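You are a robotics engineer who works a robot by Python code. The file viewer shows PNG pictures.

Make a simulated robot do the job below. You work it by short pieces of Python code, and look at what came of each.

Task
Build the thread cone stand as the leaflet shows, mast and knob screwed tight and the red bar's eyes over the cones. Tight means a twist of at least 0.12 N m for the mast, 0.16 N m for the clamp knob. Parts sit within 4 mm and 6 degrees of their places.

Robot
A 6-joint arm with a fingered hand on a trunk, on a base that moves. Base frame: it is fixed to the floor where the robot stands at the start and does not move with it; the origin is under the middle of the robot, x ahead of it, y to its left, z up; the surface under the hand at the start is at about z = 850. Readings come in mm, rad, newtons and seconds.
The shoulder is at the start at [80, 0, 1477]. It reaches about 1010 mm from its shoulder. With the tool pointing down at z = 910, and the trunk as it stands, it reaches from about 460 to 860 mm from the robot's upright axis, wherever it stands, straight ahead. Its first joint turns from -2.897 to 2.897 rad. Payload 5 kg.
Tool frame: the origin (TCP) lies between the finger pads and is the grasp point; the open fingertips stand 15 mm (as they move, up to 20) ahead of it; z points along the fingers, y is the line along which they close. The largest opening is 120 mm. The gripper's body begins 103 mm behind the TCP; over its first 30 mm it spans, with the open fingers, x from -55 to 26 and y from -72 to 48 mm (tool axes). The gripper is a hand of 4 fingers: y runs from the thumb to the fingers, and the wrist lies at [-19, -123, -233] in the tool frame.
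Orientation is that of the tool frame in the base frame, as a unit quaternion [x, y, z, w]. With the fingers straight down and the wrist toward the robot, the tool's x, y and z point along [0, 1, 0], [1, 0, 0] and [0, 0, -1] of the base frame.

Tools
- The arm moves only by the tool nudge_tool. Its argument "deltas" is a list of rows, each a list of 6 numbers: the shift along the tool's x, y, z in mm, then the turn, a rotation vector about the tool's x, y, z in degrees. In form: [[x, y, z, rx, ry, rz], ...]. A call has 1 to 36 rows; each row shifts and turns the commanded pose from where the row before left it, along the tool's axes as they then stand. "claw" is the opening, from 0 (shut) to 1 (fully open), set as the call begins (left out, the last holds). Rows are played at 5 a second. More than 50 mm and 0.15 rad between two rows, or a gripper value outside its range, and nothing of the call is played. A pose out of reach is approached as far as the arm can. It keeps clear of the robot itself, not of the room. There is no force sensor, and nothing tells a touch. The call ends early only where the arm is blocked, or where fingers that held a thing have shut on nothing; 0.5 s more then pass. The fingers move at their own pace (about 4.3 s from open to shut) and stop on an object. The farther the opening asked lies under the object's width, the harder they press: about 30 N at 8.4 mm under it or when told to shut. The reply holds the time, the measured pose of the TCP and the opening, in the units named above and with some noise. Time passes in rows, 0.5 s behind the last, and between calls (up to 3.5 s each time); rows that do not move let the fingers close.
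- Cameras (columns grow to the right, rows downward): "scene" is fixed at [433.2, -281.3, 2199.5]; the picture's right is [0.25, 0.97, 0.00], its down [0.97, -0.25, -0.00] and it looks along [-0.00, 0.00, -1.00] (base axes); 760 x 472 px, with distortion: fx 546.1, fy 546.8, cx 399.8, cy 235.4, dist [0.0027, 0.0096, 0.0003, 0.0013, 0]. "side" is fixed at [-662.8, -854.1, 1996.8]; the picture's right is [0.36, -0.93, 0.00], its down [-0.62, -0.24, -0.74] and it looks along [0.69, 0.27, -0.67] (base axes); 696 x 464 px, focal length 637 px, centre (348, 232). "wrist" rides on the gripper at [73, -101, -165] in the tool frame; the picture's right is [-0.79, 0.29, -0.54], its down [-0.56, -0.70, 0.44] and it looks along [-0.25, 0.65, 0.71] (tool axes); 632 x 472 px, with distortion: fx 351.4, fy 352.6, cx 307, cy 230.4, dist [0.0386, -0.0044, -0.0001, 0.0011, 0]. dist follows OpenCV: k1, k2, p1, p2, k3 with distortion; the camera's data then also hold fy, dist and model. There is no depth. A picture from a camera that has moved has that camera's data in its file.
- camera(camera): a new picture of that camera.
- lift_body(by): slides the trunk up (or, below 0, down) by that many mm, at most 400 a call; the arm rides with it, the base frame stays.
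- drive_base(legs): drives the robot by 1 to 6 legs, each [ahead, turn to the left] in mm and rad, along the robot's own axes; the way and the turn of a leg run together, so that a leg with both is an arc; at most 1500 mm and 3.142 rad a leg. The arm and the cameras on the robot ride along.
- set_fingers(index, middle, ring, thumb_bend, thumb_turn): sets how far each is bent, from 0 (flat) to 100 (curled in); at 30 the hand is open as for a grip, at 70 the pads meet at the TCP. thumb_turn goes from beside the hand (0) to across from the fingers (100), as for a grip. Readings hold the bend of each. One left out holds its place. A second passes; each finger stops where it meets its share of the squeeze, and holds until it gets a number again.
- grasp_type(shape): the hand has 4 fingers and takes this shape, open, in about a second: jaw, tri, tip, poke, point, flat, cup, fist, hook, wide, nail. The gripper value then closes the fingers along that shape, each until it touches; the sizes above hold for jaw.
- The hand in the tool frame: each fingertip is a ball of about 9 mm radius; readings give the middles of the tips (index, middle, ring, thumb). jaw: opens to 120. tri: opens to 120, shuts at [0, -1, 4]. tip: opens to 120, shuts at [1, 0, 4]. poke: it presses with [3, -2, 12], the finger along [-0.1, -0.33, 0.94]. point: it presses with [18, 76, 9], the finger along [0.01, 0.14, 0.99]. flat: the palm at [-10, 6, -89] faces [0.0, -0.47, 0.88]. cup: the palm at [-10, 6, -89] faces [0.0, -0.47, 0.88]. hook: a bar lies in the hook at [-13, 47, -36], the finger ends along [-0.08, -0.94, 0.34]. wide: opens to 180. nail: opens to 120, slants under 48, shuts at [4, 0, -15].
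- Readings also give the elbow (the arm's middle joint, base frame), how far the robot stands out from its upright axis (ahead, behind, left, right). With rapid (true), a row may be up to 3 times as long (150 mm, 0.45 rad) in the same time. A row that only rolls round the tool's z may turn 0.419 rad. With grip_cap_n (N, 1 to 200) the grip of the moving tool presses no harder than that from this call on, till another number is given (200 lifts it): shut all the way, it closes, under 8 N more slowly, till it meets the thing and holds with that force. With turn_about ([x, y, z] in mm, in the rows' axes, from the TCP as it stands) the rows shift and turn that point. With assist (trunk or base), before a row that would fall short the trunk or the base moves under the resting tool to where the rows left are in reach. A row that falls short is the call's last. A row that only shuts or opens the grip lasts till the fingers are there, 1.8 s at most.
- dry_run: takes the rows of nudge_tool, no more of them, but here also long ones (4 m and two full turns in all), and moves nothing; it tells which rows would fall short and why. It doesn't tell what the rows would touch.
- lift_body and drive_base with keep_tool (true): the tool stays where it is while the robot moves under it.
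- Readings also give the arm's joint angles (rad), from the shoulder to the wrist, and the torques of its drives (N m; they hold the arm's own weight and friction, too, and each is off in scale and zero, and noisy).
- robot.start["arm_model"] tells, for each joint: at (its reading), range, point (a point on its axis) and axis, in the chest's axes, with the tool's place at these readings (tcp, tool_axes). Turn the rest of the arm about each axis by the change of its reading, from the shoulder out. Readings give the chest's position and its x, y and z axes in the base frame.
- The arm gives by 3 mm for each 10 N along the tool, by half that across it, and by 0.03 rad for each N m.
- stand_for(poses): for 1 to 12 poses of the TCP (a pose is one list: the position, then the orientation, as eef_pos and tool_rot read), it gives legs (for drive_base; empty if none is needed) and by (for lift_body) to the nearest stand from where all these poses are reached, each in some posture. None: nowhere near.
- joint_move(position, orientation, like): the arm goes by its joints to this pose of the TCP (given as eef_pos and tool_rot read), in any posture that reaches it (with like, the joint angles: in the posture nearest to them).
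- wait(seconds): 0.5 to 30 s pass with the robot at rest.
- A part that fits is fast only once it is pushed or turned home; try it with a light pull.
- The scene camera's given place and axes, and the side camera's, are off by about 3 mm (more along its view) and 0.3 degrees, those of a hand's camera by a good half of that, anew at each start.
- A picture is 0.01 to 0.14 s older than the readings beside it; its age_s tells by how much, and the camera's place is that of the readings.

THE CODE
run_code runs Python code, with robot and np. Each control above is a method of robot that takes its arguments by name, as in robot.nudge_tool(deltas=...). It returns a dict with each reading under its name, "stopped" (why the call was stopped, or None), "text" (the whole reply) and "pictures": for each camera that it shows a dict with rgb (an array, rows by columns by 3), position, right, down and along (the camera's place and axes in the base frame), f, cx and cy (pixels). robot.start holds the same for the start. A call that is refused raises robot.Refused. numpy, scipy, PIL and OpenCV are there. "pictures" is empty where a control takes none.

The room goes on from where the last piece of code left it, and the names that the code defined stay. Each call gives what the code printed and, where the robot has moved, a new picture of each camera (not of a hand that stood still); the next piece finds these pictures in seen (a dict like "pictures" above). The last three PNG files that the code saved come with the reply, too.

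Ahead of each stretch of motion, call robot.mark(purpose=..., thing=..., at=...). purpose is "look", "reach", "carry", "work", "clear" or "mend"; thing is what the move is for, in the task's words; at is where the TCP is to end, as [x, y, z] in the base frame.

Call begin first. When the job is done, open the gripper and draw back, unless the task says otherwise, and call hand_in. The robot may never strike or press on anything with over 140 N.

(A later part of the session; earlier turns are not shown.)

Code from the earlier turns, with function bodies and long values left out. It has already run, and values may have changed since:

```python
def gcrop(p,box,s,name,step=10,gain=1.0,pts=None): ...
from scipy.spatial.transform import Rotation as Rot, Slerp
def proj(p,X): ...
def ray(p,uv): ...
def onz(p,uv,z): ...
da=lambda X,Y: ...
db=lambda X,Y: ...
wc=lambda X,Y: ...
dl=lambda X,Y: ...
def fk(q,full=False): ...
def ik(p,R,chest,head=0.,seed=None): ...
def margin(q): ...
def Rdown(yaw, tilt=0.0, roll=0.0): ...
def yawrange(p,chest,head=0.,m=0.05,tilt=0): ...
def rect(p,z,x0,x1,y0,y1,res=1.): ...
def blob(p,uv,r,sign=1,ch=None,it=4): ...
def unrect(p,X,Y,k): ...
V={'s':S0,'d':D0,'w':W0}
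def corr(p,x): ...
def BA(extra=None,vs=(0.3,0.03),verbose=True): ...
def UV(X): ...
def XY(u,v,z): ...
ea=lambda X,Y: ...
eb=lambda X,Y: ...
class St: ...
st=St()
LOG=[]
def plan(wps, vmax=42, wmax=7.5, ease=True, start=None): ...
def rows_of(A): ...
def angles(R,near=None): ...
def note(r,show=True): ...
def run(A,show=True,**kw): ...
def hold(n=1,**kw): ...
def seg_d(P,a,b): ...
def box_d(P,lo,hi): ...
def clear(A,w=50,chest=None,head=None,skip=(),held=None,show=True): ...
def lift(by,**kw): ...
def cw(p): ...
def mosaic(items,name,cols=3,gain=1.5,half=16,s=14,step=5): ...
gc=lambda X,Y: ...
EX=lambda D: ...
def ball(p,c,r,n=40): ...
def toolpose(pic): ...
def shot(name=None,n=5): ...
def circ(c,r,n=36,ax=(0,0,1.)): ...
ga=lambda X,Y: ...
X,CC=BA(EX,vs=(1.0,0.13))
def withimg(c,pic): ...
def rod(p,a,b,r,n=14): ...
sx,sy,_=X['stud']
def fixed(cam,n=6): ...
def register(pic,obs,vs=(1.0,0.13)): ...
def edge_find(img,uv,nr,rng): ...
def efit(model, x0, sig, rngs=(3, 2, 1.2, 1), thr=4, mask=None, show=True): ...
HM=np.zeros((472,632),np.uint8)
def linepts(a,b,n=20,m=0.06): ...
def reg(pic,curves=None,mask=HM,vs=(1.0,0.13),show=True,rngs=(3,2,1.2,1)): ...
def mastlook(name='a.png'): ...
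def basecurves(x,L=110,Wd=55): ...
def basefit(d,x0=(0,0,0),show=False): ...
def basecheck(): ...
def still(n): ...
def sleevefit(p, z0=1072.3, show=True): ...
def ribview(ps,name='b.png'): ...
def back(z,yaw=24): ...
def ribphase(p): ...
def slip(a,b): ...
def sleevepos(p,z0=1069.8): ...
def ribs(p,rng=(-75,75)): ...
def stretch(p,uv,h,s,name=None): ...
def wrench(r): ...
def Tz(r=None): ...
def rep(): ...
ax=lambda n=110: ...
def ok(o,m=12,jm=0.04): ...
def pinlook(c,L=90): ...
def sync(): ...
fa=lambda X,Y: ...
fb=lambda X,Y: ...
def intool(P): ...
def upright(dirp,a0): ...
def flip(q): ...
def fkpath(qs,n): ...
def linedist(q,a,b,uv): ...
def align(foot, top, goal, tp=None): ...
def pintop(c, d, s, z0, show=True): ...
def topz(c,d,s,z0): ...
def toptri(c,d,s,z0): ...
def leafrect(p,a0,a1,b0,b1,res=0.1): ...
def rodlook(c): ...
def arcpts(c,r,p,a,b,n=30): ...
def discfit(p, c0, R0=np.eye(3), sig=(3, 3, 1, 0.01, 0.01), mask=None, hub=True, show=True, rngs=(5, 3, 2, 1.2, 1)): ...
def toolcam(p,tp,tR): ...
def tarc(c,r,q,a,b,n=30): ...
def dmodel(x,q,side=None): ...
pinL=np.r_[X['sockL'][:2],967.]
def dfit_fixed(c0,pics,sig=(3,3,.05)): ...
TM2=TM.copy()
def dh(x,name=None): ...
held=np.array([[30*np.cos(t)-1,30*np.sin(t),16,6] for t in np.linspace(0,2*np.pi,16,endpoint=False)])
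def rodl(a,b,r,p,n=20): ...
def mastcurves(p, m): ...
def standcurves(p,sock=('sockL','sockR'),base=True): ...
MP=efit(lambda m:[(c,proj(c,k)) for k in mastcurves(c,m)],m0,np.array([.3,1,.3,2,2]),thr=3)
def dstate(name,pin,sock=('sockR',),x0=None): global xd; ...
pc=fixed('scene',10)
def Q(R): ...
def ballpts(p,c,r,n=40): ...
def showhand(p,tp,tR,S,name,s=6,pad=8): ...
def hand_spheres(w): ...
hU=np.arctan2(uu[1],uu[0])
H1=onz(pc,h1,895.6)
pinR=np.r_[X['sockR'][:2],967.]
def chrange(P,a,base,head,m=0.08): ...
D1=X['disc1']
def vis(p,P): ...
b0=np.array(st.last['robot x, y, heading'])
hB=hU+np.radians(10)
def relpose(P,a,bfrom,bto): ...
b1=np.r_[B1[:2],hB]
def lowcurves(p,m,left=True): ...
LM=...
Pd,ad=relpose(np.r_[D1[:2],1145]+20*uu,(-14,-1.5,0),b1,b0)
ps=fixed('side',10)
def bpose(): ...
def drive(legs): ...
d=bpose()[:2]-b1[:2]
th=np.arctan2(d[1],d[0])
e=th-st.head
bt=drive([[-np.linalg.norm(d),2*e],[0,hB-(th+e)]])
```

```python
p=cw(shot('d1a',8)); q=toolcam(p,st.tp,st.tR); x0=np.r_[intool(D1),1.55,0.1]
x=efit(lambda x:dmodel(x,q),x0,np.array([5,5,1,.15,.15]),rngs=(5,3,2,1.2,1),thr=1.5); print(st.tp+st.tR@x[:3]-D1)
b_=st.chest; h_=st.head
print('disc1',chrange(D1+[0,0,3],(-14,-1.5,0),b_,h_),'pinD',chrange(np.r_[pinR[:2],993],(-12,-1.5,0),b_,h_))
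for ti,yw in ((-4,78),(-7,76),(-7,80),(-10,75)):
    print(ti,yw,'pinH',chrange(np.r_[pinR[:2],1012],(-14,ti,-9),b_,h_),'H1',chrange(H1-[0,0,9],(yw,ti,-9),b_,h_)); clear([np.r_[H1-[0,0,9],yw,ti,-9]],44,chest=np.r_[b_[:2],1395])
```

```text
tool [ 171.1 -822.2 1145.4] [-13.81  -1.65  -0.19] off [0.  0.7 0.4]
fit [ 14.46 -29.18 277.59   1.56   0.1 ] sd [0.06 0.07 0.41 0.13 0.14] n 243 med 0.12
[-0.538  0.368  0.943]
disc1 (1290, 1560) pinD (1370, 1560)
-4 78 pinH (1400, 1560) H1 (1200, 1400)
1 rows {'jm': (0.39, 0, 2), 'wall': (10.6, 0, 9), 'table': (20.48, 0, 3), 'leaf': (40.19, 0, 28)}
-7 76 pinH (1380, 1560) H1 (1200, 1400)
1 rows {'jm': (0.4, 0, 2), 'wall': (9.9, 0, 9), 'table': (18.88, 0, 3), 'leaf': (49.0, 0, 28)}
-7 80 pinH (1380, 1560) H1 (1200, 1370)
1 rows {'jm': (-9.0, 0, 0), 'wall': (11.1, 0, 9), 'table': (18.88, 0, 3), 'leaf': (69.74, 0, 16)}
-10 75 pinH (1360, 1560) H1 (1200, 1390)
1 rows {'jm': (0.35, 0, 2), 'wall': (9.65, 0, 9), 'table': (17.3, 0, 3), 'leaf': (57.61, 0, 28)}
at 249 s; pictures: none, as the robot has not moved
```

```python
lift(-165)
aG=np.array([-13,-1.5,0]); RG=Rdown(*aG)
dc=D1+[-0.3,0.2,1.0]
tg=dc-RG@[-0.5,0.6,3.0]
A=plan([(tg+[3,-3,45],aG),(tg+[0,0,9],aG)],vmax=36); o=clear(A,42); assert ok(o,8)
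run(A)
p=cw(shot('d1b',8)); q=toolcam(p,st.tp,st.tR); x0=np.r_[intool(dc),-angles(st.tR)[1:]]
x=efit(lambda x:dmodel(x,q),x0,np.array([3,3,2,.15,.15]),mask=TM2,rngs=(4,3,2,1.2,1),thr=1.5); print(x0.round(2), st.tp+st.tR@x[:3])
gcrop(p,(210,230,350,390),6,'/tmp/w.png',step=20,gain=2.2,pts=np.vstack([m[1] for m in dmodel(x,q)]))
```

```text
t 250.9 stop None pos [171.9, -822.1, 980.4] err [0.8 0.8 0.4] ang [-13.8  -1.6  -0.1] w 40.3 bend [57.0, 57.0, 95.0, 57.0, 100.0] chest [-318.5, -782.0, 1385.2] 
   tips [[11.1, 28.6, 5.3], [-10.3, 29.0, 5.0], [-32.4, -9.6, -65.9], [0.4, -29.8, 2.3]] tq [-0.88, 10.31, -1.24, 9.66, -0.54, 1.4, -0.17]
5 rows {'jm': (0.13, 0, 2), 'table': (13.87, 4, 0), 'leaf': (42.21, 4, 5)}
t 252.2 stop None pos [153.7, -801.4, 879.7] err [0.2 2.1 0.6] ang [-13.2  -1.5  -0.2] w 39.8 bend [57.0, 57.0, 95.0, 57.0, 100.0] chest [-319.0, -781.7, 1385.9] 
   tips [[11.1, 28.6, 5.3], [-10.3, 29.0, 5.0], [-32.4, -9.6, -65.9], [0.4, -29.8, 2.3]] tq [-0.49, 6.31, -1.38, 11.11, -0.62, 1.51, 0.02]
tool [ 153.8 -802.4  880.7] [-13.19  -1.6   -0.29] off [0.4 1.1 1.7]
fit [-1.71  0.31 11.58  1.6   0.25] sd [0.07 0.13 0.25 0.13 0.13] n 153 med 0.16
[-1.57  0.17 13.67  1.6   0.29] [ 154.046 -804.298  869.19 ]
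at 252 s; pictures: scene, wrist, side, w.png
```

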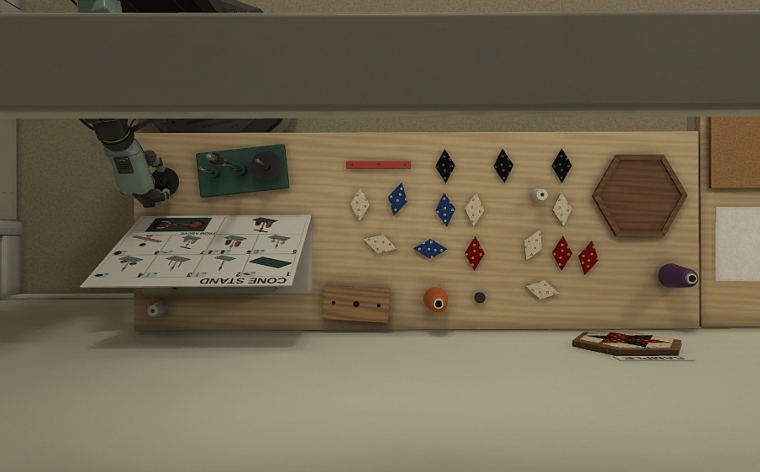

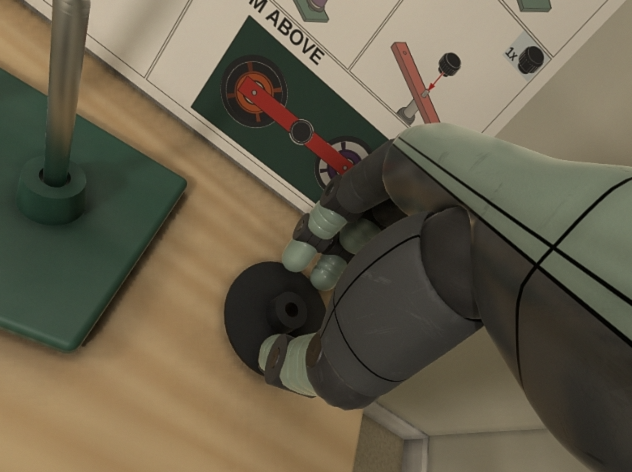

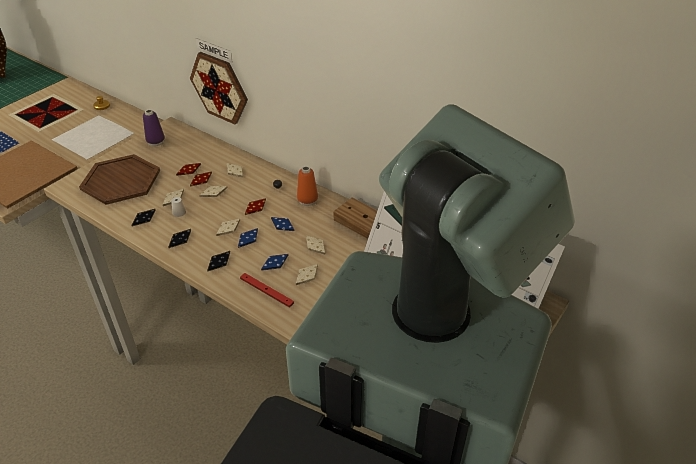

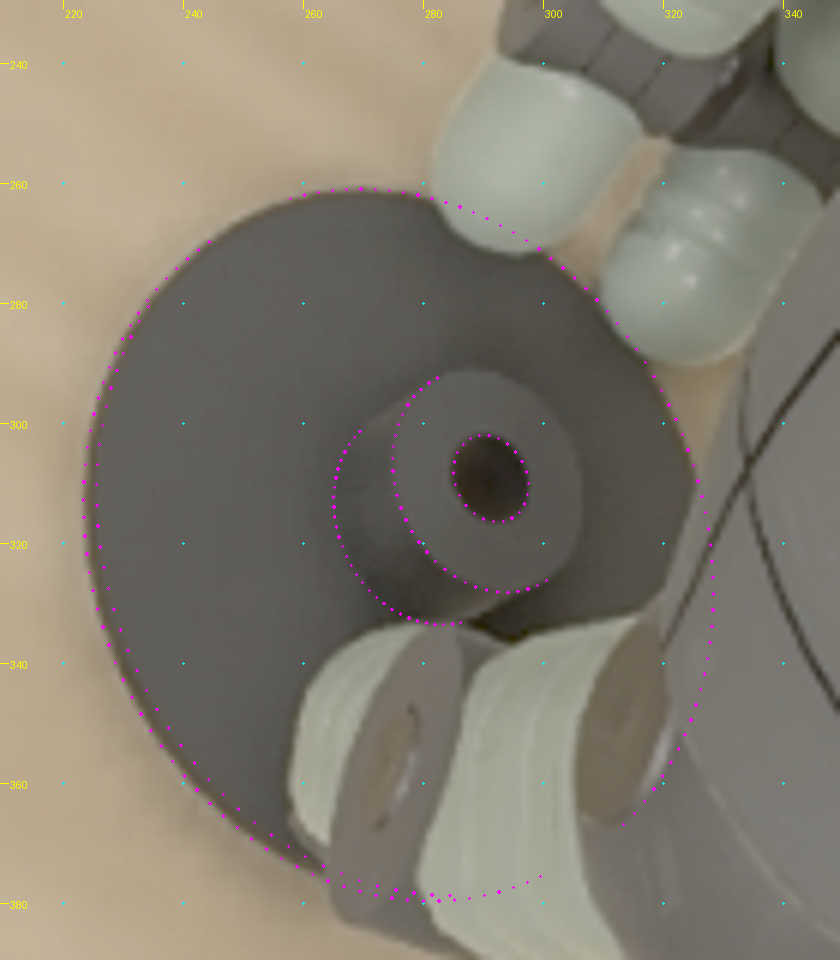

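```python
dl=st.tR@(x[:3]-[-0.9,0.5,3.1]); print(dl)
run(plan([(st.p+dl,st.a)],vmax=5))
p=cw(shot('d1c',8)); q=toolcam(p,st.tp,st.tR)
x=efit(lambda x:dmodel(x,q),np.r_[-0.9,0.5,3.1,-angles(st.tR)[1:]],np.array([3,3,2,.15,.15]),mask=TM2,rngs=(3,2,1.2,1),thr=1.5)
assert 2.2<x[2]<3.9 and abs(x[0]+0.9)<1.5 and abs(x[1]-0.5)<2
hold(1,claw=0,grip_cap_n=8)
xd=dh(x,'d1d')
```

```text
[-0.151 -0.844 -8.477]
t 253.3 stop None pos [154.2, -803.6, 871.4] err [0.9 0.8 0.8] ang [-13.2  -1.5  -0.2] w 39.8 bend [57.0, 57.0, 95.0, 57.0, 100.0] chest [-319.0, -781.7, 1385.9] 
   tips [[11.1, 28.6, 5.3], [-10.3, 29.0, 5.0], [-32.4, -9.6, -65.9], [0.4, -29.8, 2.3]] tq [-0.06, 7.38, -0.89, 11.44, -0.56, 1.48, -0.15]
tool [ 154.1 -804.5  871.3] [-13.33  -1.55  -0.23] off [ 0.8 -0.2  0.7]
fit [ 0.21 -0.13  3.79  1.58  0.16] sd [0.07 0.13 0.25 0.13 0.13] n 156 med 0.17
t 255.2 stop None pos [154.3, -803.6, 871.5] err [1.  0.8 0.9] ang [-13.2  -1.5  -0.2] w 13.1 bend [66.0, 67.0, 98.0, 64.0, 100.0] chest [-319.0, -781.7, 1385.9] 
   tips [[10.6, 13.5, 4.9], [-10.5, 14.3, 4.6], [-33.5, -7.8, -71.5], [-0.5, -19.1, 2.8]] tq [-0.64, 6.91, -0.88, 11.02, -0.56, 1.22, -0.11]
tool [ 154.3 -804.4  871.4] [-13.33  -1.58  -0.23] off [ 1.  -0.1  0.8]
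fit [ 0.59 -0.91  3.61  0.83 -0.67] sd [0.1  0.1  0.25 0.35 0.37] n 133 med 0.16
at 255 s; pictures: scene, wrist, side, w.png
```

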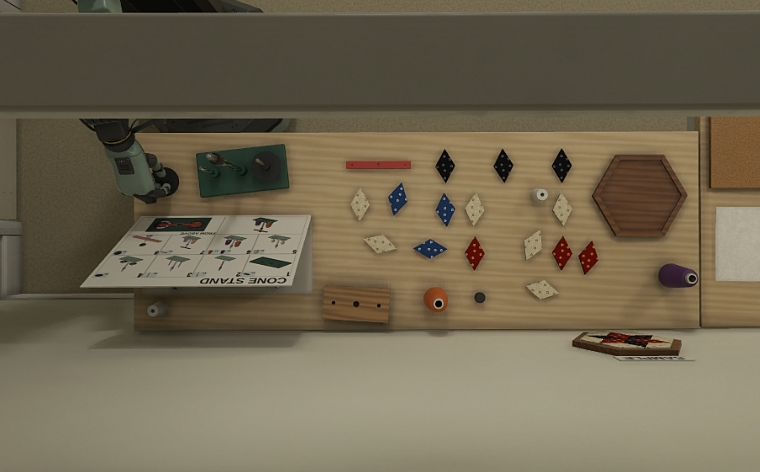

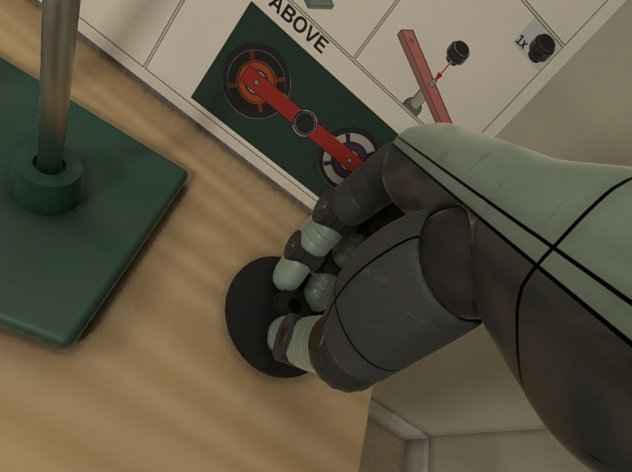

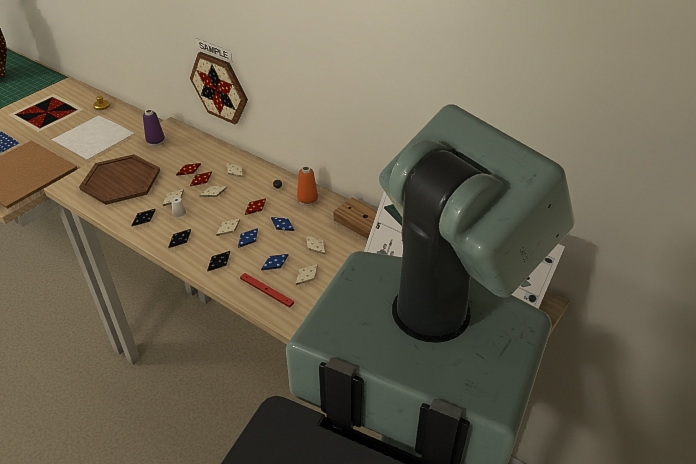

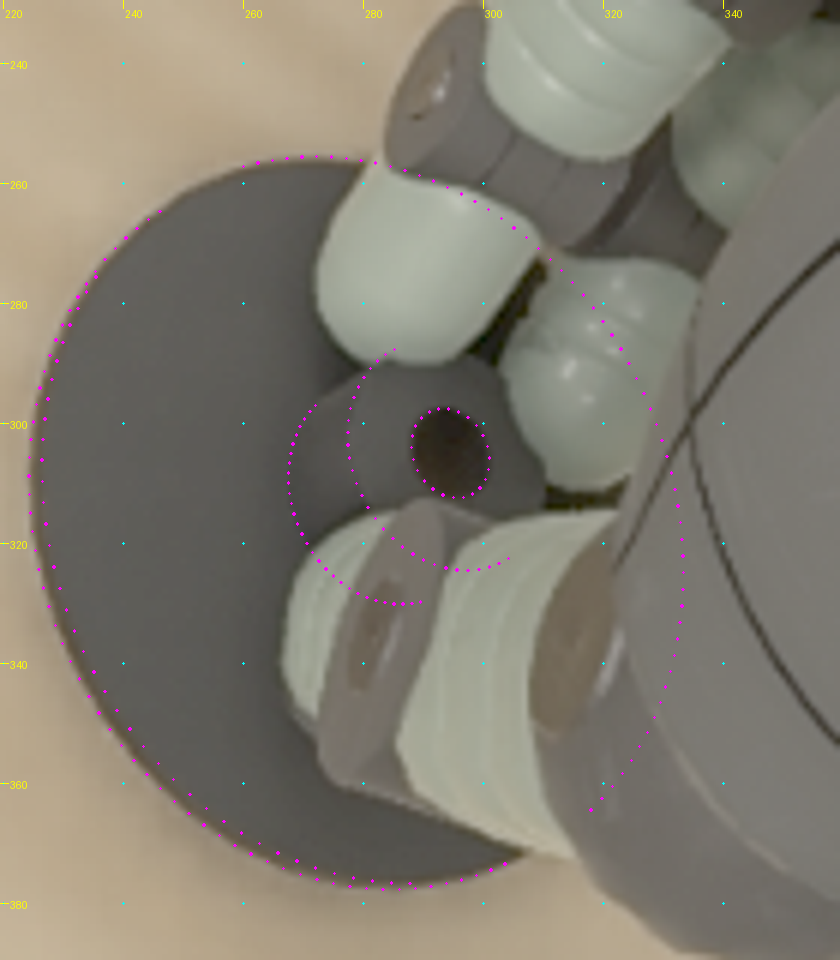

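```python
robot.mark(purpose='carry',thing='second disc',at=[168.5,-673.4,901])
run(plan([(st.p+[0,1,14],st.a)],vmax=8))
x1=dh(xd,'d1e'); assert np.abs(x1-xd)[:3].max()<0.5 and np.abs(x1-xd)[3:].max()<1.2
xd=x1; hd=xd[:3]+[-0.1,0.15,0.3]
goal=pinR+[0,0,15+5]-st.R@hd-[0.7,0,0.5]
A=plan([(st.p+[3,22,70],st.a),(goal+[-6,-52,1],st.a),(goal,st.a)],vmax=30); o=clear(A,16,held=held+[1.5,-1,0,0]); print(A.round(0))
```

```text
t 256.4 stop None pos [154.5, -803.4, 885.2] err [ 1.2 -0.   0.6] ang [-13.2  -1.4  -0.2] w 13.3 bend [67.0, 67.0, 100.0, 64.0, 100.0] chest [-319.0, -781.7, 1385.9] 
   tips [[10.6, 13.5, 4.9], [-11.8, 13.0, 4.2], [-32.9, -4.9, -78.2], [-0.5, -19.1, 2.8]] tq [-0.56, 8.53, -1.07, 10.83, -0.58, 1.32, -0.19]
tool [ 153.8 -804.   884.6] [-13.26  -1.68  -0.28] off [ 0.5 -0.7 -0. ]
fit [ 0.29 -1.18  3.74  0.58 -1.22] sd [0.1  0.1  0.26 0.32 0.33] n 138 med 0.18
9 rows {'jm': (0.09, 4, 2), 'table': (22.81, 0, 35), 'leaf': (54.75, 0, 27), 'mast': (22.05, 8, 23), 'sleeve': (32.13, 8, 12), 'pin2': (2.43, 6, 23), 'stud': (36.24, 8, 12)}
[[ 154. -802.  898.  -13.   -2.    0.]
 [ 154. -796.  923.  -13.   -2.    0.]
 [ 156. -786.  947.  -13.   -2.    0.]
 [ 158. -771.  968.  -13.   -2.    0.]
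 [ 160. -750.  984.  -13.   -2.    0.]
 [ 163. -726.  992.  -13.   -2.    0.]
 [ 166. -700.  991.  -13.   -2.    0.]
 [ 168. -682.  991.  -13.   -2.    0.]
 [ 169. -674.  991.  -13.   -2.    0.]]
at 256 s; pictures: scene, wrist, side, w.png
```

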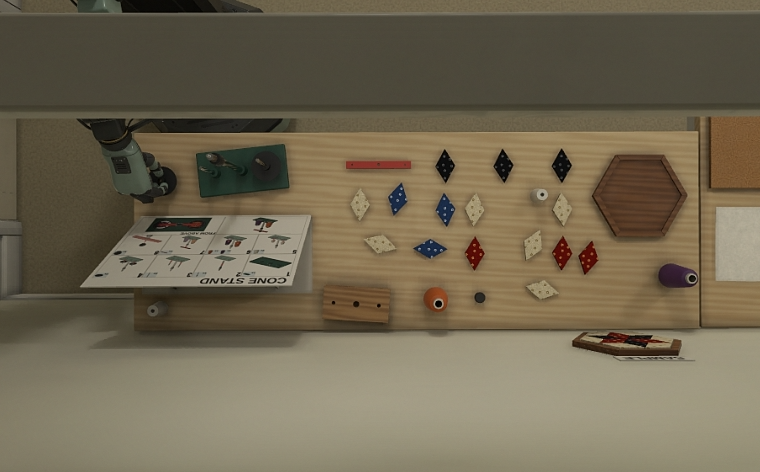

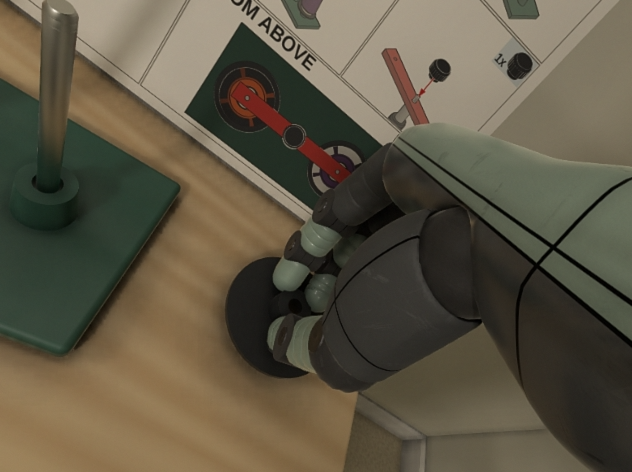

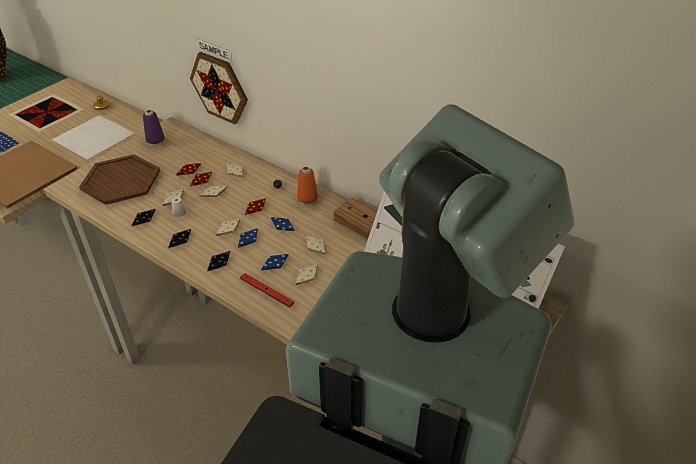

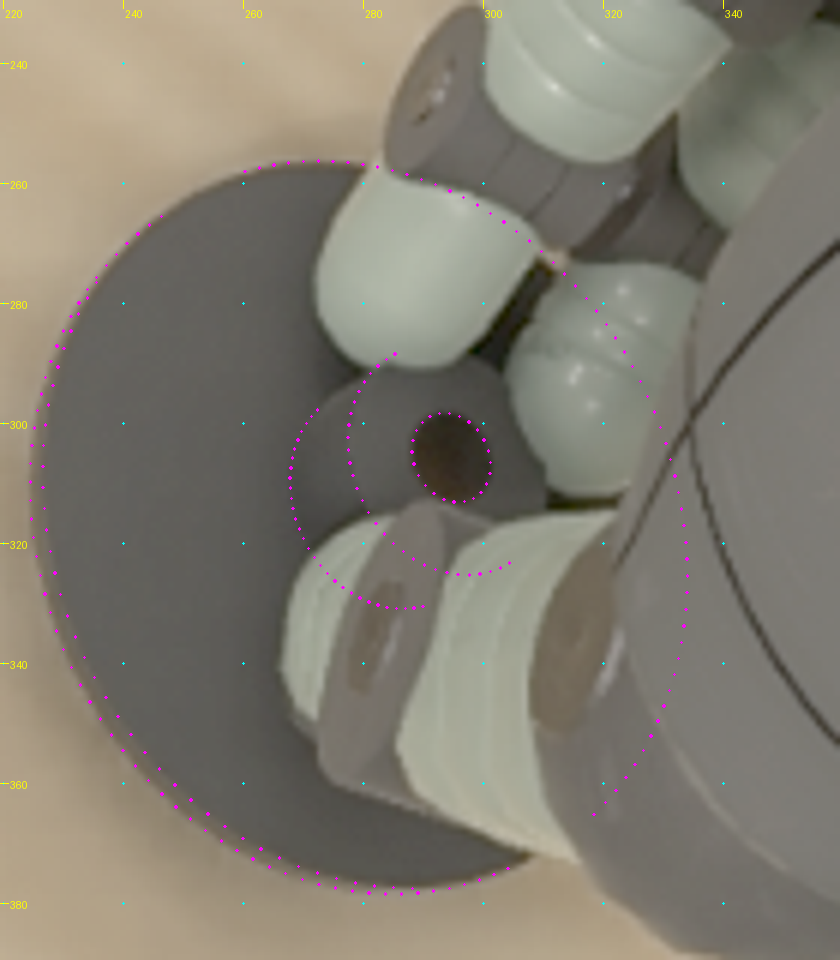

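```python
goal=goal+[0,0,1]
A=plan([(st.p+[3,22,70],st.a),(goal+[-6,-52,3],st.a),(goal,st.a)],vmax=30)
run(A)
xd=dh(xd,'d1f'); p0=cw(V['d1f'])
cv=[circ(X['sockR'],r,n) for r,n in ((5.1,24),(11,48))]+mastcurves(p0,MP)
c=reg(V['d1f'],cv,mask=HM)
gcrop(c,(0,0,400,472),2.2,'/tmp/w1.png',step=50,gain=1.8,pts=np.vstack([proj(c,k) for k in cv+list(basecurves(LM[:3],L=LM[3],Wd=LM[4]).values())+[circ(X['sockL']+[0,0,3],35.86,60),circ(X['sockL']+[0,0,15],11.07)]+rodl(X['sockR'],pinR,4,c)]))
```

```text
t 258.7 stop None pos [169.1, -672.9, 988.9] err [ 0.5  0.8 -2.7] ang [-13.2  -1.5  -0.3] w 13.3 bend [67.0, 67.0, 100.0, 64.0, 100.0] chest [-319.0, -781.6, 1385.9] 
   tips [[10.6, 13.5, 4.9], [-11.8, 13.0, 4.2], [-32.9, -4.9, -78.2], [-0.5, -19.1, 2.8]] tq [0.01, 12.39, -0.85, 8.59, -0.8, 1.42, -0.16]
tool [ 169.6 -672.9  991.1] [-13.28  -1.53  -0.29] off [ 1.   0.9 -0.5]
fit [ 0.34 -1.2   3.67  0.21 -1.57] sd [0.1  0.1  0.26 0.33 0.36] n 135 med 0.19
fit [ 0.58  1.42 -0.03  0.02 -0.03  0.  ] sd [0.2  0.12 0.16 0.05 0.08 0.09] n 192 med 0.17
   tool [ 168.55 -673.8   990.76] [-13.26  -1.53  -0.26]
at 259 s; pictures: scene, wrist, side, w.png, w1.png
```

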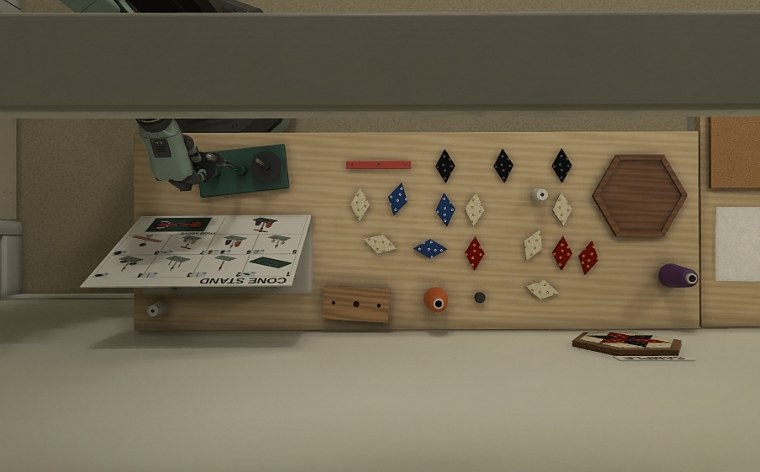

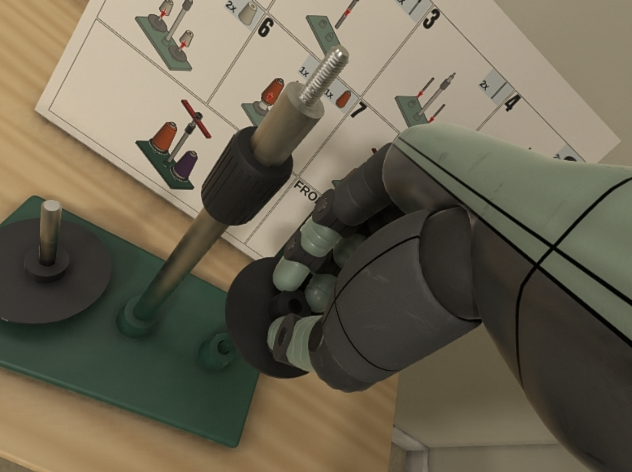

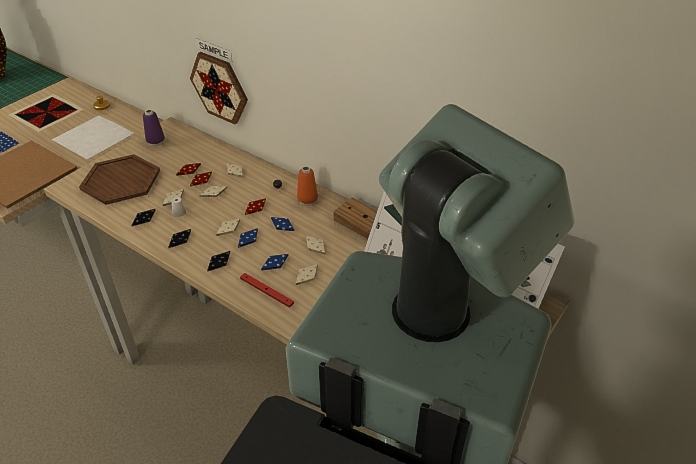

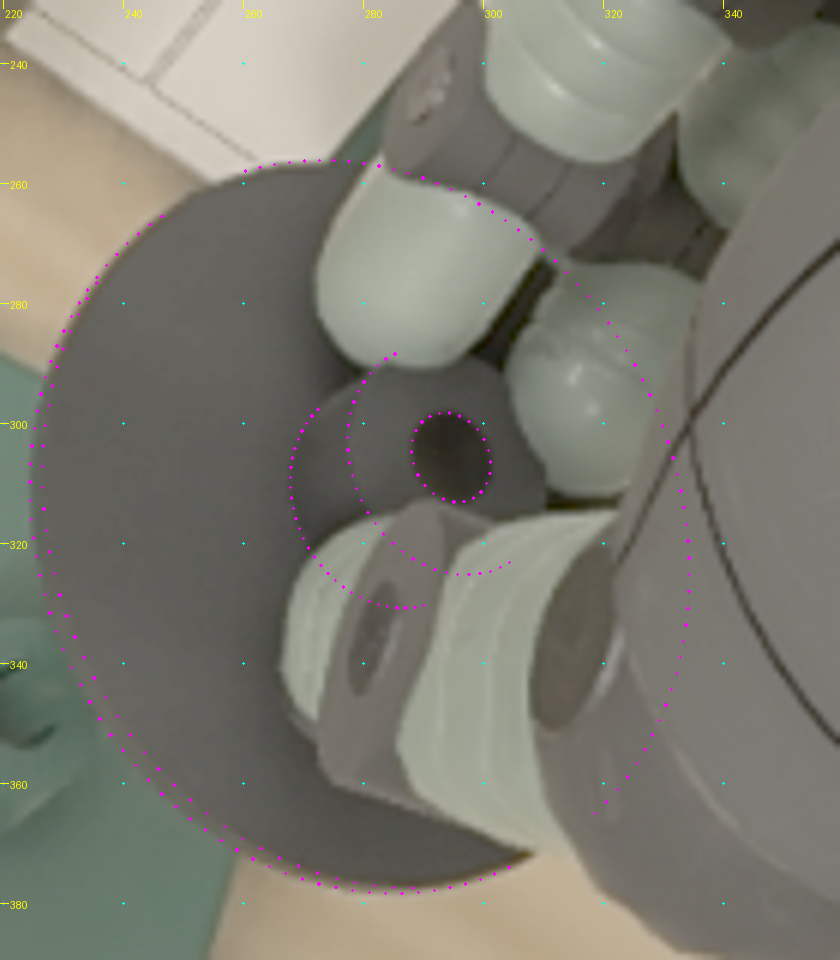

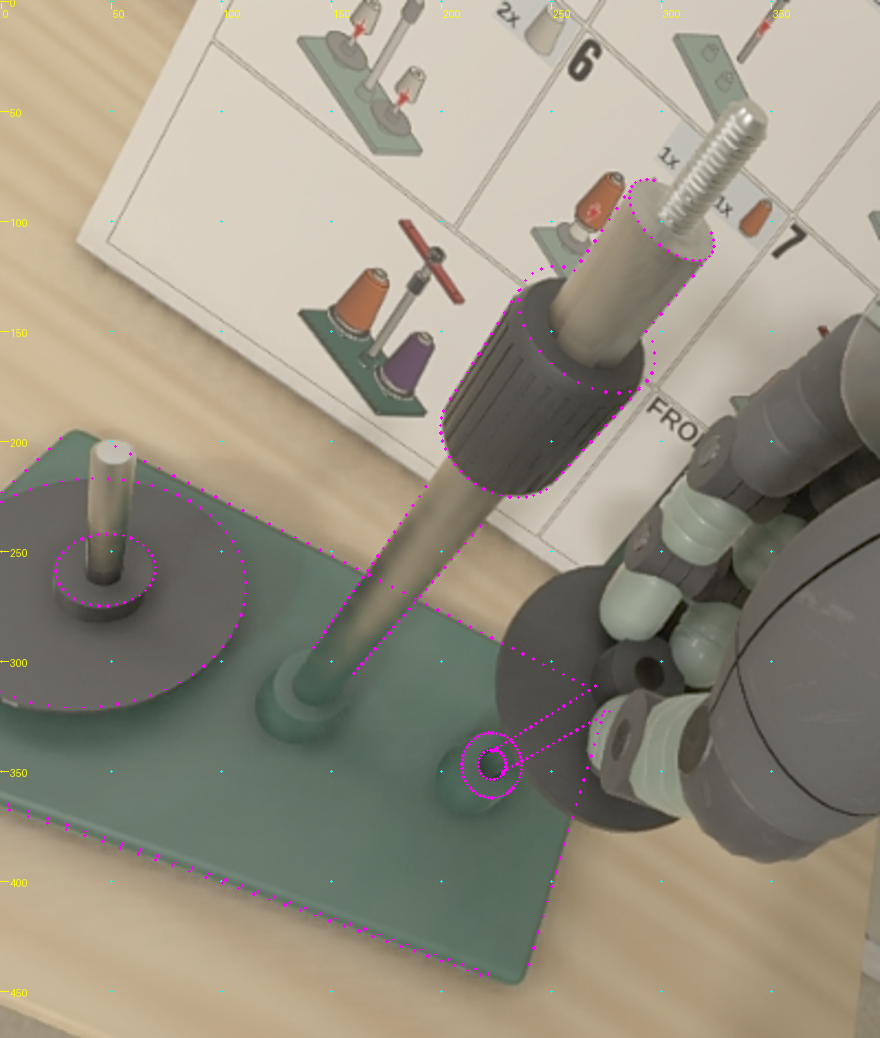

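```python
_mc=mastcurves
def mastcurves(p,m): return _mc(p,m)[:-1]
def rcurves(p,sock=True,pinl=True):
    bc=basecurves(LM[:3],L=LM[3],Wd=LM[4])
    cv=mastcurves(p,MP)+[bc['far'][16:26],bc['right'][10:]]
    if sock: cv+=[circ(X['sockR'],r,n) for r,n in ((5.1,24),(11,48))]
    return cv
c=reg(V['d1f'],rcurves(p0),mask=HM)
ld=X['sockL']+[0,0,15]
def wdisc(c_,p,R=35.86): return [arcpts(c_,11.07,p,-120,120),arcpts(c_-[0,0,11.9],R,p,100,260,50),arcpts(c_-[0,0,15],R,p,-80,80,50)]
y=efit(lambda y:[(c,proj(c,k)) for k in wdisc(ld+y[:3],c,35.86+y[3])],np.zeros(4),np.array([.7,.7,2,.3]),thr=2)
pl=efit(lambda y:[(c,proj(c,circ(pinL+[y[0],y[1],.2],3,20)))],np.zeros(2),np.array([2,2.]))
top=c['tp']+c['tR']@xd[:3]; n=c['tR']@Rot.from_rotvec(np.radians([xd[3],xd[4]+0.8,0])).apply([0,0,1.]); print((top-pinR).round(2),(top+15*n-pinR).round(2))
```

```text
fit [ 0.47  1.38 -0.02  0.    0.01  0.06] sd [0.14 0.12 0.15 0.04 0.05 0.06] n 195 med 0.16
   tool [ 168.54 -673.81  990.75] [-13.32  -1.55  -0.25]
fit [-0.55  0.23  0.5  -0.07] sd [0.34 0.13 0.86 0.12] n 99 med 0.19
fit [-0.27  0.98] sd [0.12 0.1 ] n 12 med 0.2
[-0.92  0.11 20.05] [-0.64 -0.23  5.05]
at 259 s; pictures: none, as the robot has not moved
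```

```python
b=np.r_[st.p,st.a]
run(np.array([b+[0.7,0.1,dz,0,0,0] for dz in (-1.5,-3,-4.3,-5.5,-7,-8.5,-10)]))
def dstateR(name,pin,sock=True):
    global xd
    xd=dh(xd,name); c=reg(V[name],rcurves(cw(V[name]),sock),mask=HM)
    top=c['tp']+c['tR']@xd[:3]; n=c['tR']@Rot.from_rotvec(np.radians([xd[3],xd[4]+0.8,0])).apply([0,0,1.]); bot=top+15*n
    print('top',(top-pin).round(2),'bot',(bot-pin).round(2)); return c,top,bot
c,top,bot=dstateR('d1g',pinR,False)
```

```text
t 260.4 stop None pos [171.2, -673.6, 979.9] err [ 1.9  0.  -1.7] ang [-13.2  -1.5  -0.2] w 13.3 bend [67.0, 67.0, 100.0, 64.0, 100.0] chest [-319.0, -781.7, 1385.9] 
   tips [[10.6, 13.5, 4.9], [-11.8, 13.0, 4.2], [-32.9, -4.9, -78.2], [-0.5, -19.1, 2.8]] tq [-0.2, 11.12, -1.2, 9.28, -0.82, 1.42, -0.01]
tool [ 170.8 -671.8  981.3] [-13.25  -1.5   -0.24] off [ 1.5  1.8 -0.3]
fit [ 0.29 -1.2   3.7   0.45 -1.47] sd [0.1  0.1  0.25 0.3  0.32] n 138 med 0.2
fit [ 1.17  0.63  0.57  0.02 -0.02  0.08] sd [0.16 0.16 0.14 0.07 0.06 0.08] n 145 med 0.15
   tool [ 170.78 -673.13  981.21] [-13.29  -1.52  -0.17]
top [ 1.32  0.74 10.48] bot [ 1.54  0.46 -4.52]
at 260 s; pictures: scene, wrist, side, w.png
```

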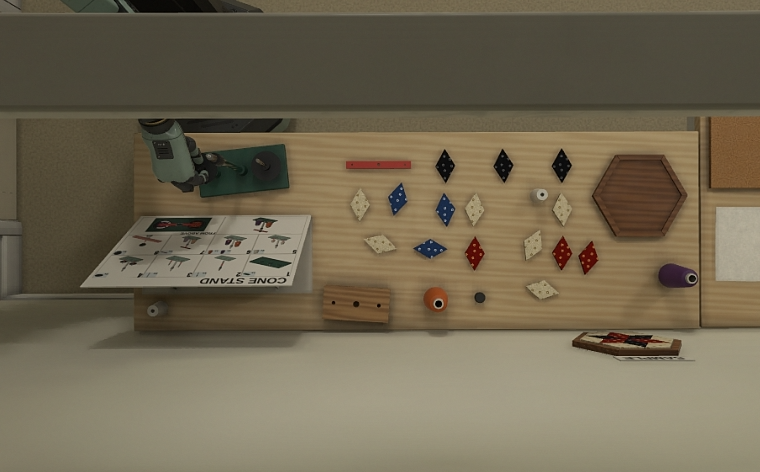

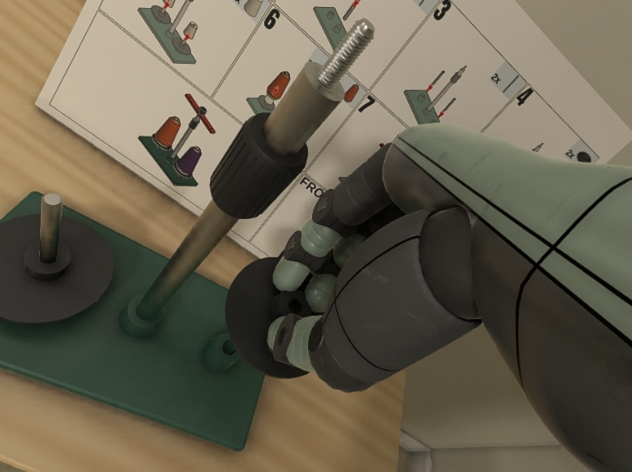

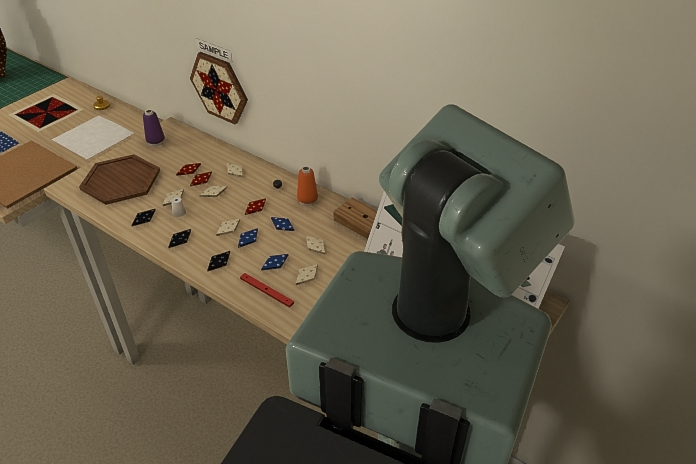

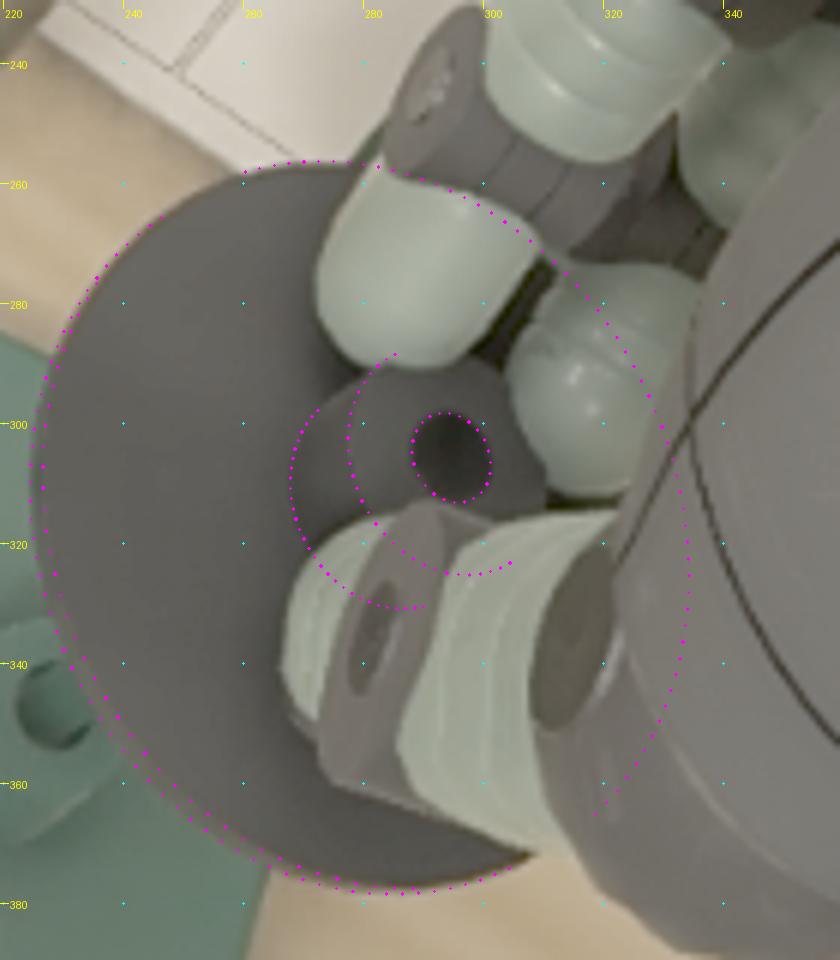

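```python
run(plan([(st.p+[-1.2,-0.5,-14],st.a),(st.p+[-1.2,-0.5,-79],st.a)],vmax=10))
xd=dh(xd,'d1h'); p0=cw(V['d1h'])
bc=basecurves(LM[:3],L=LM[3],Wd=LM[4])
ldisc=ld+[-0.4,0.2,0.3]
def rlow(p): return mastcurves(p,MP)[:2]+[bc['far'][16:26],bc['right'][12:]]+wdisc(ldisc,p)+[arcpts(np.array([sx,sy,LM[7]]),LM[6],p,-80,80)]
c=reg(V['d1h'],rlow(p0),mask=HM); print(c['tp']+c['tR']@xd[:3]-X['sockR'])
```

```text
t 262.7 stop None pos [170.4, -672.3, 902.5] err [ 2.3  1.8 -0.1] ang [-13.3  -1.6  -0.2] w 13.4 bend [67.0, 67.0, 100.0, 64.0, 100.0] chest [-319.1, -781.7, 1385.9] 
   tips [[10.6, 13.5, 4.9], [-11.8, 13.0, 4.2], [-32.9, -4.9, -78.2], [-0.5, -19.1, 2.8]] tq [0.18, 9.06, -0.9, 9.96, -0.87, 0.99, -0.09]
tool [ 170.6 -672.8  902.2] [-13.22  -1.63  -0.31] off [ 2.4  1.4 -0.3]
fit [ 0.09 -1.1   3.62  1.34 -0.05] sd [0.11 0.11 0.3  0.37 0.38] n 139 med 0.18
fit [ 1.29  0.14 -0.04 -0.02 -0.18  0.05] sd [0.2  0.21 0.16 0.07 0.06 0.05] n 159 med 0.15
   tool [ 170.41 -673.33  902.53] [-13.19  -1.53  -0.16]
[ 0.995  0.329 16.631]
at 263 s; pictures: scene, wrist, side, w.png
```

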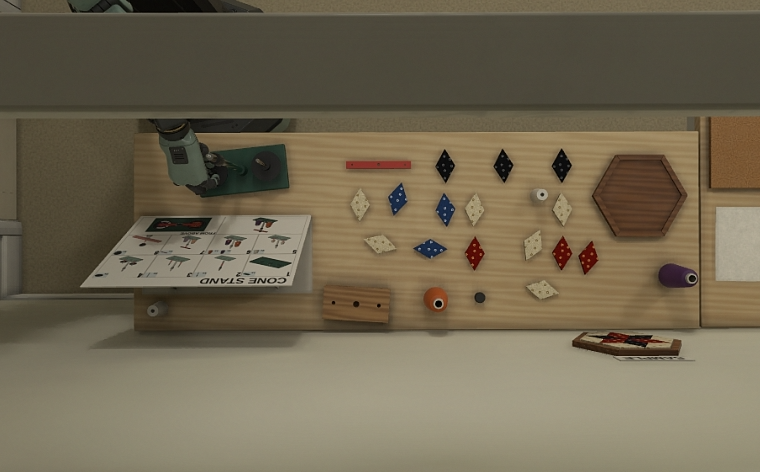

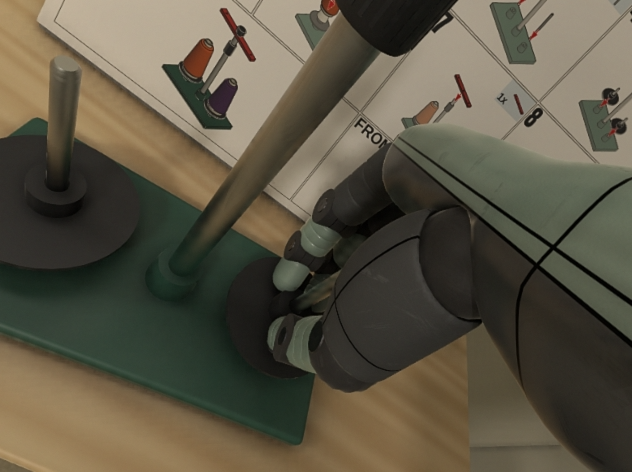

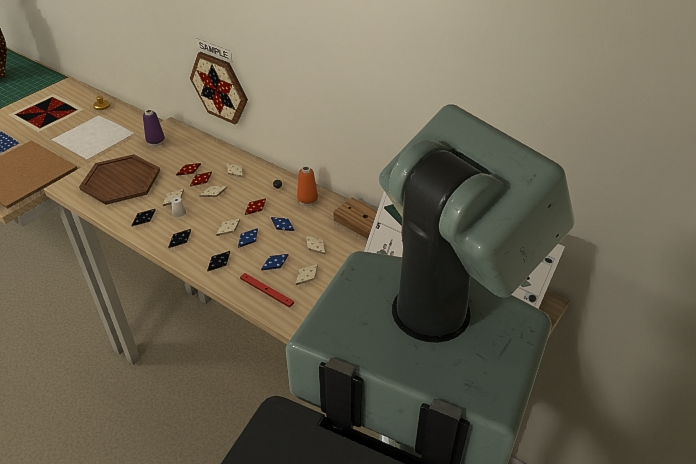

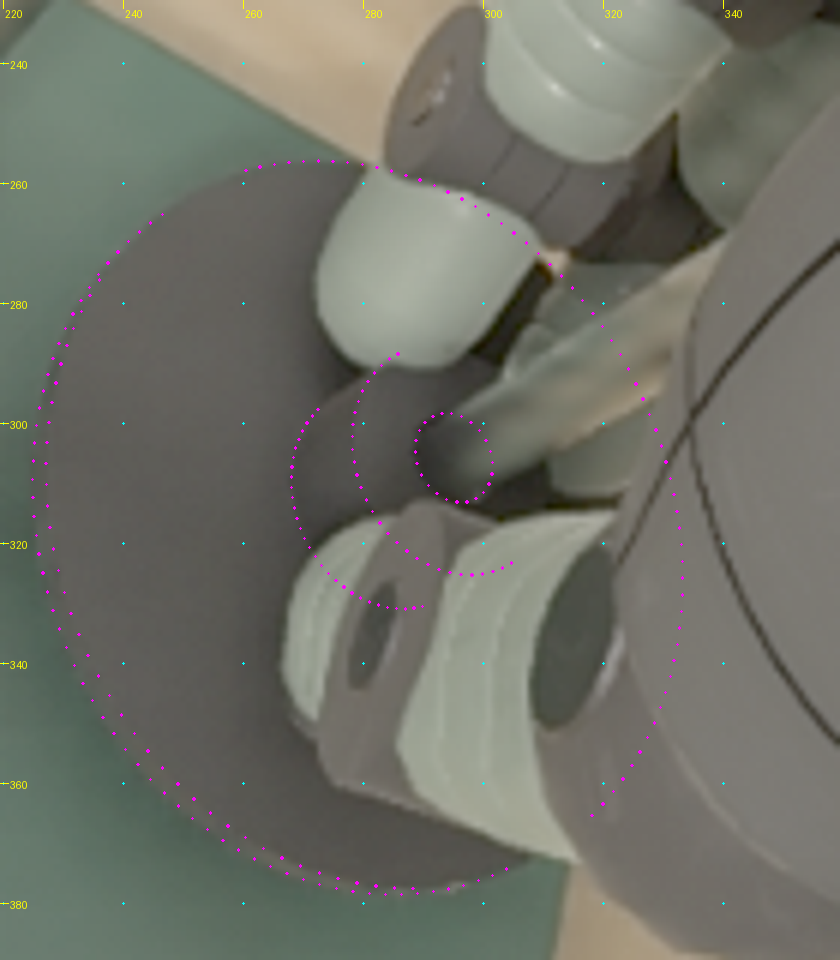

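```python
run(still(1)+[-0.7,-0.2,-0.9,0,0,0],show=False)
robot.mark(purpose='clear',thing='second disc',at=[168,-674,990])
hold(1,claw=0.38)
p=cw(shot('d1i',8)); c=reg(V['d1i'],rlow(p),mask=HM); q=toolcam(c,c['tp'],c['tR'])
x=efit(lambda x:dmodel(x,q)[1:],np.r_[c['tR'].T@(X['sockR']+[0,0,15.5]-c['tp']),1.5,0.2],np.array([1,1,2,.3,.3]),mask=TM2,rngs=(3,2,1.2,1),thr=1.5)
print((c['tp']+c['tR']@x[:3]-X['sockR']).round(2))
print([UV(onz(pc,u,851)).round(1) for u in [(135,330.3),(190,330.2),(133.4,320),(141.5,294),(190,294)]])
aH=np.array([77,-6,-10.]); RH=Rdown(*aH)
gH=H1-[0,0,13]-RH@[0,0,4]; print(gH,UV(gH))
A=plan([(st.p+[0,0,88],st.a),(XY(368,-760,988),(10,-2,-1)),(XY(480,-888,965),(46,-4,-5)),(XY(595,-880,942),(69,-6,-9)),(XY(650,-785,925),aH)],vmax=42,wmax=8)
o=clear(A,46); print([ (UV(a[:3]).round(0),a[3].round(0), margin(ik(a[:3],Rdown(*a[3:]),st.chest,st.head)[0]).min().round(2)) for a in A[::2]])
print(robot.dry_run(deltas=rows_of(A))['text'])
B=plan([(gH+[0,0,32],aH),(gH,aH)],start=A[-1],vmax=15); clear(B,46)
```

```text
t 265.0 stop None pos [169.0, -673.4, 900.7] err [ 1.6  0.9 -1. ] ang [-13.2  -1.6  -0.2] w 47.9 bend [54.0, 55.0, 95.0, 53.0, 100.0] chest [-319.0, -781.7, 1385.9] 
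   tips [[11.6, 32.1, 4.6], [-11.1, 32.4, 4.5], [-33.0, -8.2, -65.9], [-0.2, -34.1, 3.6]] tq [-0.02, 9.83, -1.16, 10.45, -0.99, 1.24, -0.01]
tool [ 168.8 -674.6  901.2] [-13.38  -1.51  -0.25] off [ 1.4 -0.3 -0.4]
fit [-0.2  -0.18  0.05  0.08 -0.15 -0.08] sd [0.2  0.21 0.16 0.07 0.06 0.05] n 164 med 0.14
   tool [ 169.15 -673.97  901.  ] [-13.22  -1.47  -0.18]
fit [ 0.22 -1.08  1.78  1.58  0.07] sd [0.09 0.16 0.32 0.21 0.22] n 132 med 0.15
[-0.26 -0.18 16.94]
[array([ 718.7, -813.8,  851. ]), array([ 719.6, -678.1,  851. ]), array([ 693.3, -817.7,  851. ]), array([ 629.2, -797.4,  851. ]), array([ 630.1, -677.6,  851. ])]
[ 453.574 -894.096  886.518] [ 663.64  -751.478  886.518]
18 rows {'jm': (0.09, 4, 2), 'wall': (25.43, 17, 9), 'table': (57.13, 0, 0), 'leaf': (32.11, 11, 4), 'mast': (32.7, 0, 12), 'sleeve': (27.2, 1, 12), 'pin2': (19.72, 0, 3), 'stud': (41.64, 1, 12)}
[(array([ 331., -611.,  922.]), np.float64(-13.0), np.float64(0.27)), (array([ 335., -625.,  990.]), np.float64(-11.0), np.float64(0.14)), (array([ 354., -706.,  989.]), np.float64(1.0), np.float64(0.09)), (array([ 377., -785.,  987.]), np.float64(15.0), np.float64(0.17)), (array([ 424., -851.,  978.]), np.float64(30.0), np.float64(0.12)), (array([ 479., -888.,  965.]), np.float64(46.0), np.float64(0.11)), (array([ 547., -888.,  951.]), np.float64(61.0), np.float64(0.14)), (array([ 621., -861.,  936.]), np.float64(73.0), np.float64(0.26)), (array([ 647., -797.,  926.]), np.float64(77.0), np.float64(0.36))]
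every row is in reach
fingertips at the last pose, as now bent (base frame): [[430.0, -889.0, 921.0], [451.0, -894.0, 925.0], [449.0, -942.0, 995.0], [425.0, -956.0, 919.0]]
7 rows {'jm': (0.38, 0, 4), 'wall': (11.79, 6, 9), 'table': (19.23, 6, 3), 'leaf': (44.19, 0, 15)}
at 265 s; pictures: scene, wrist, side
```

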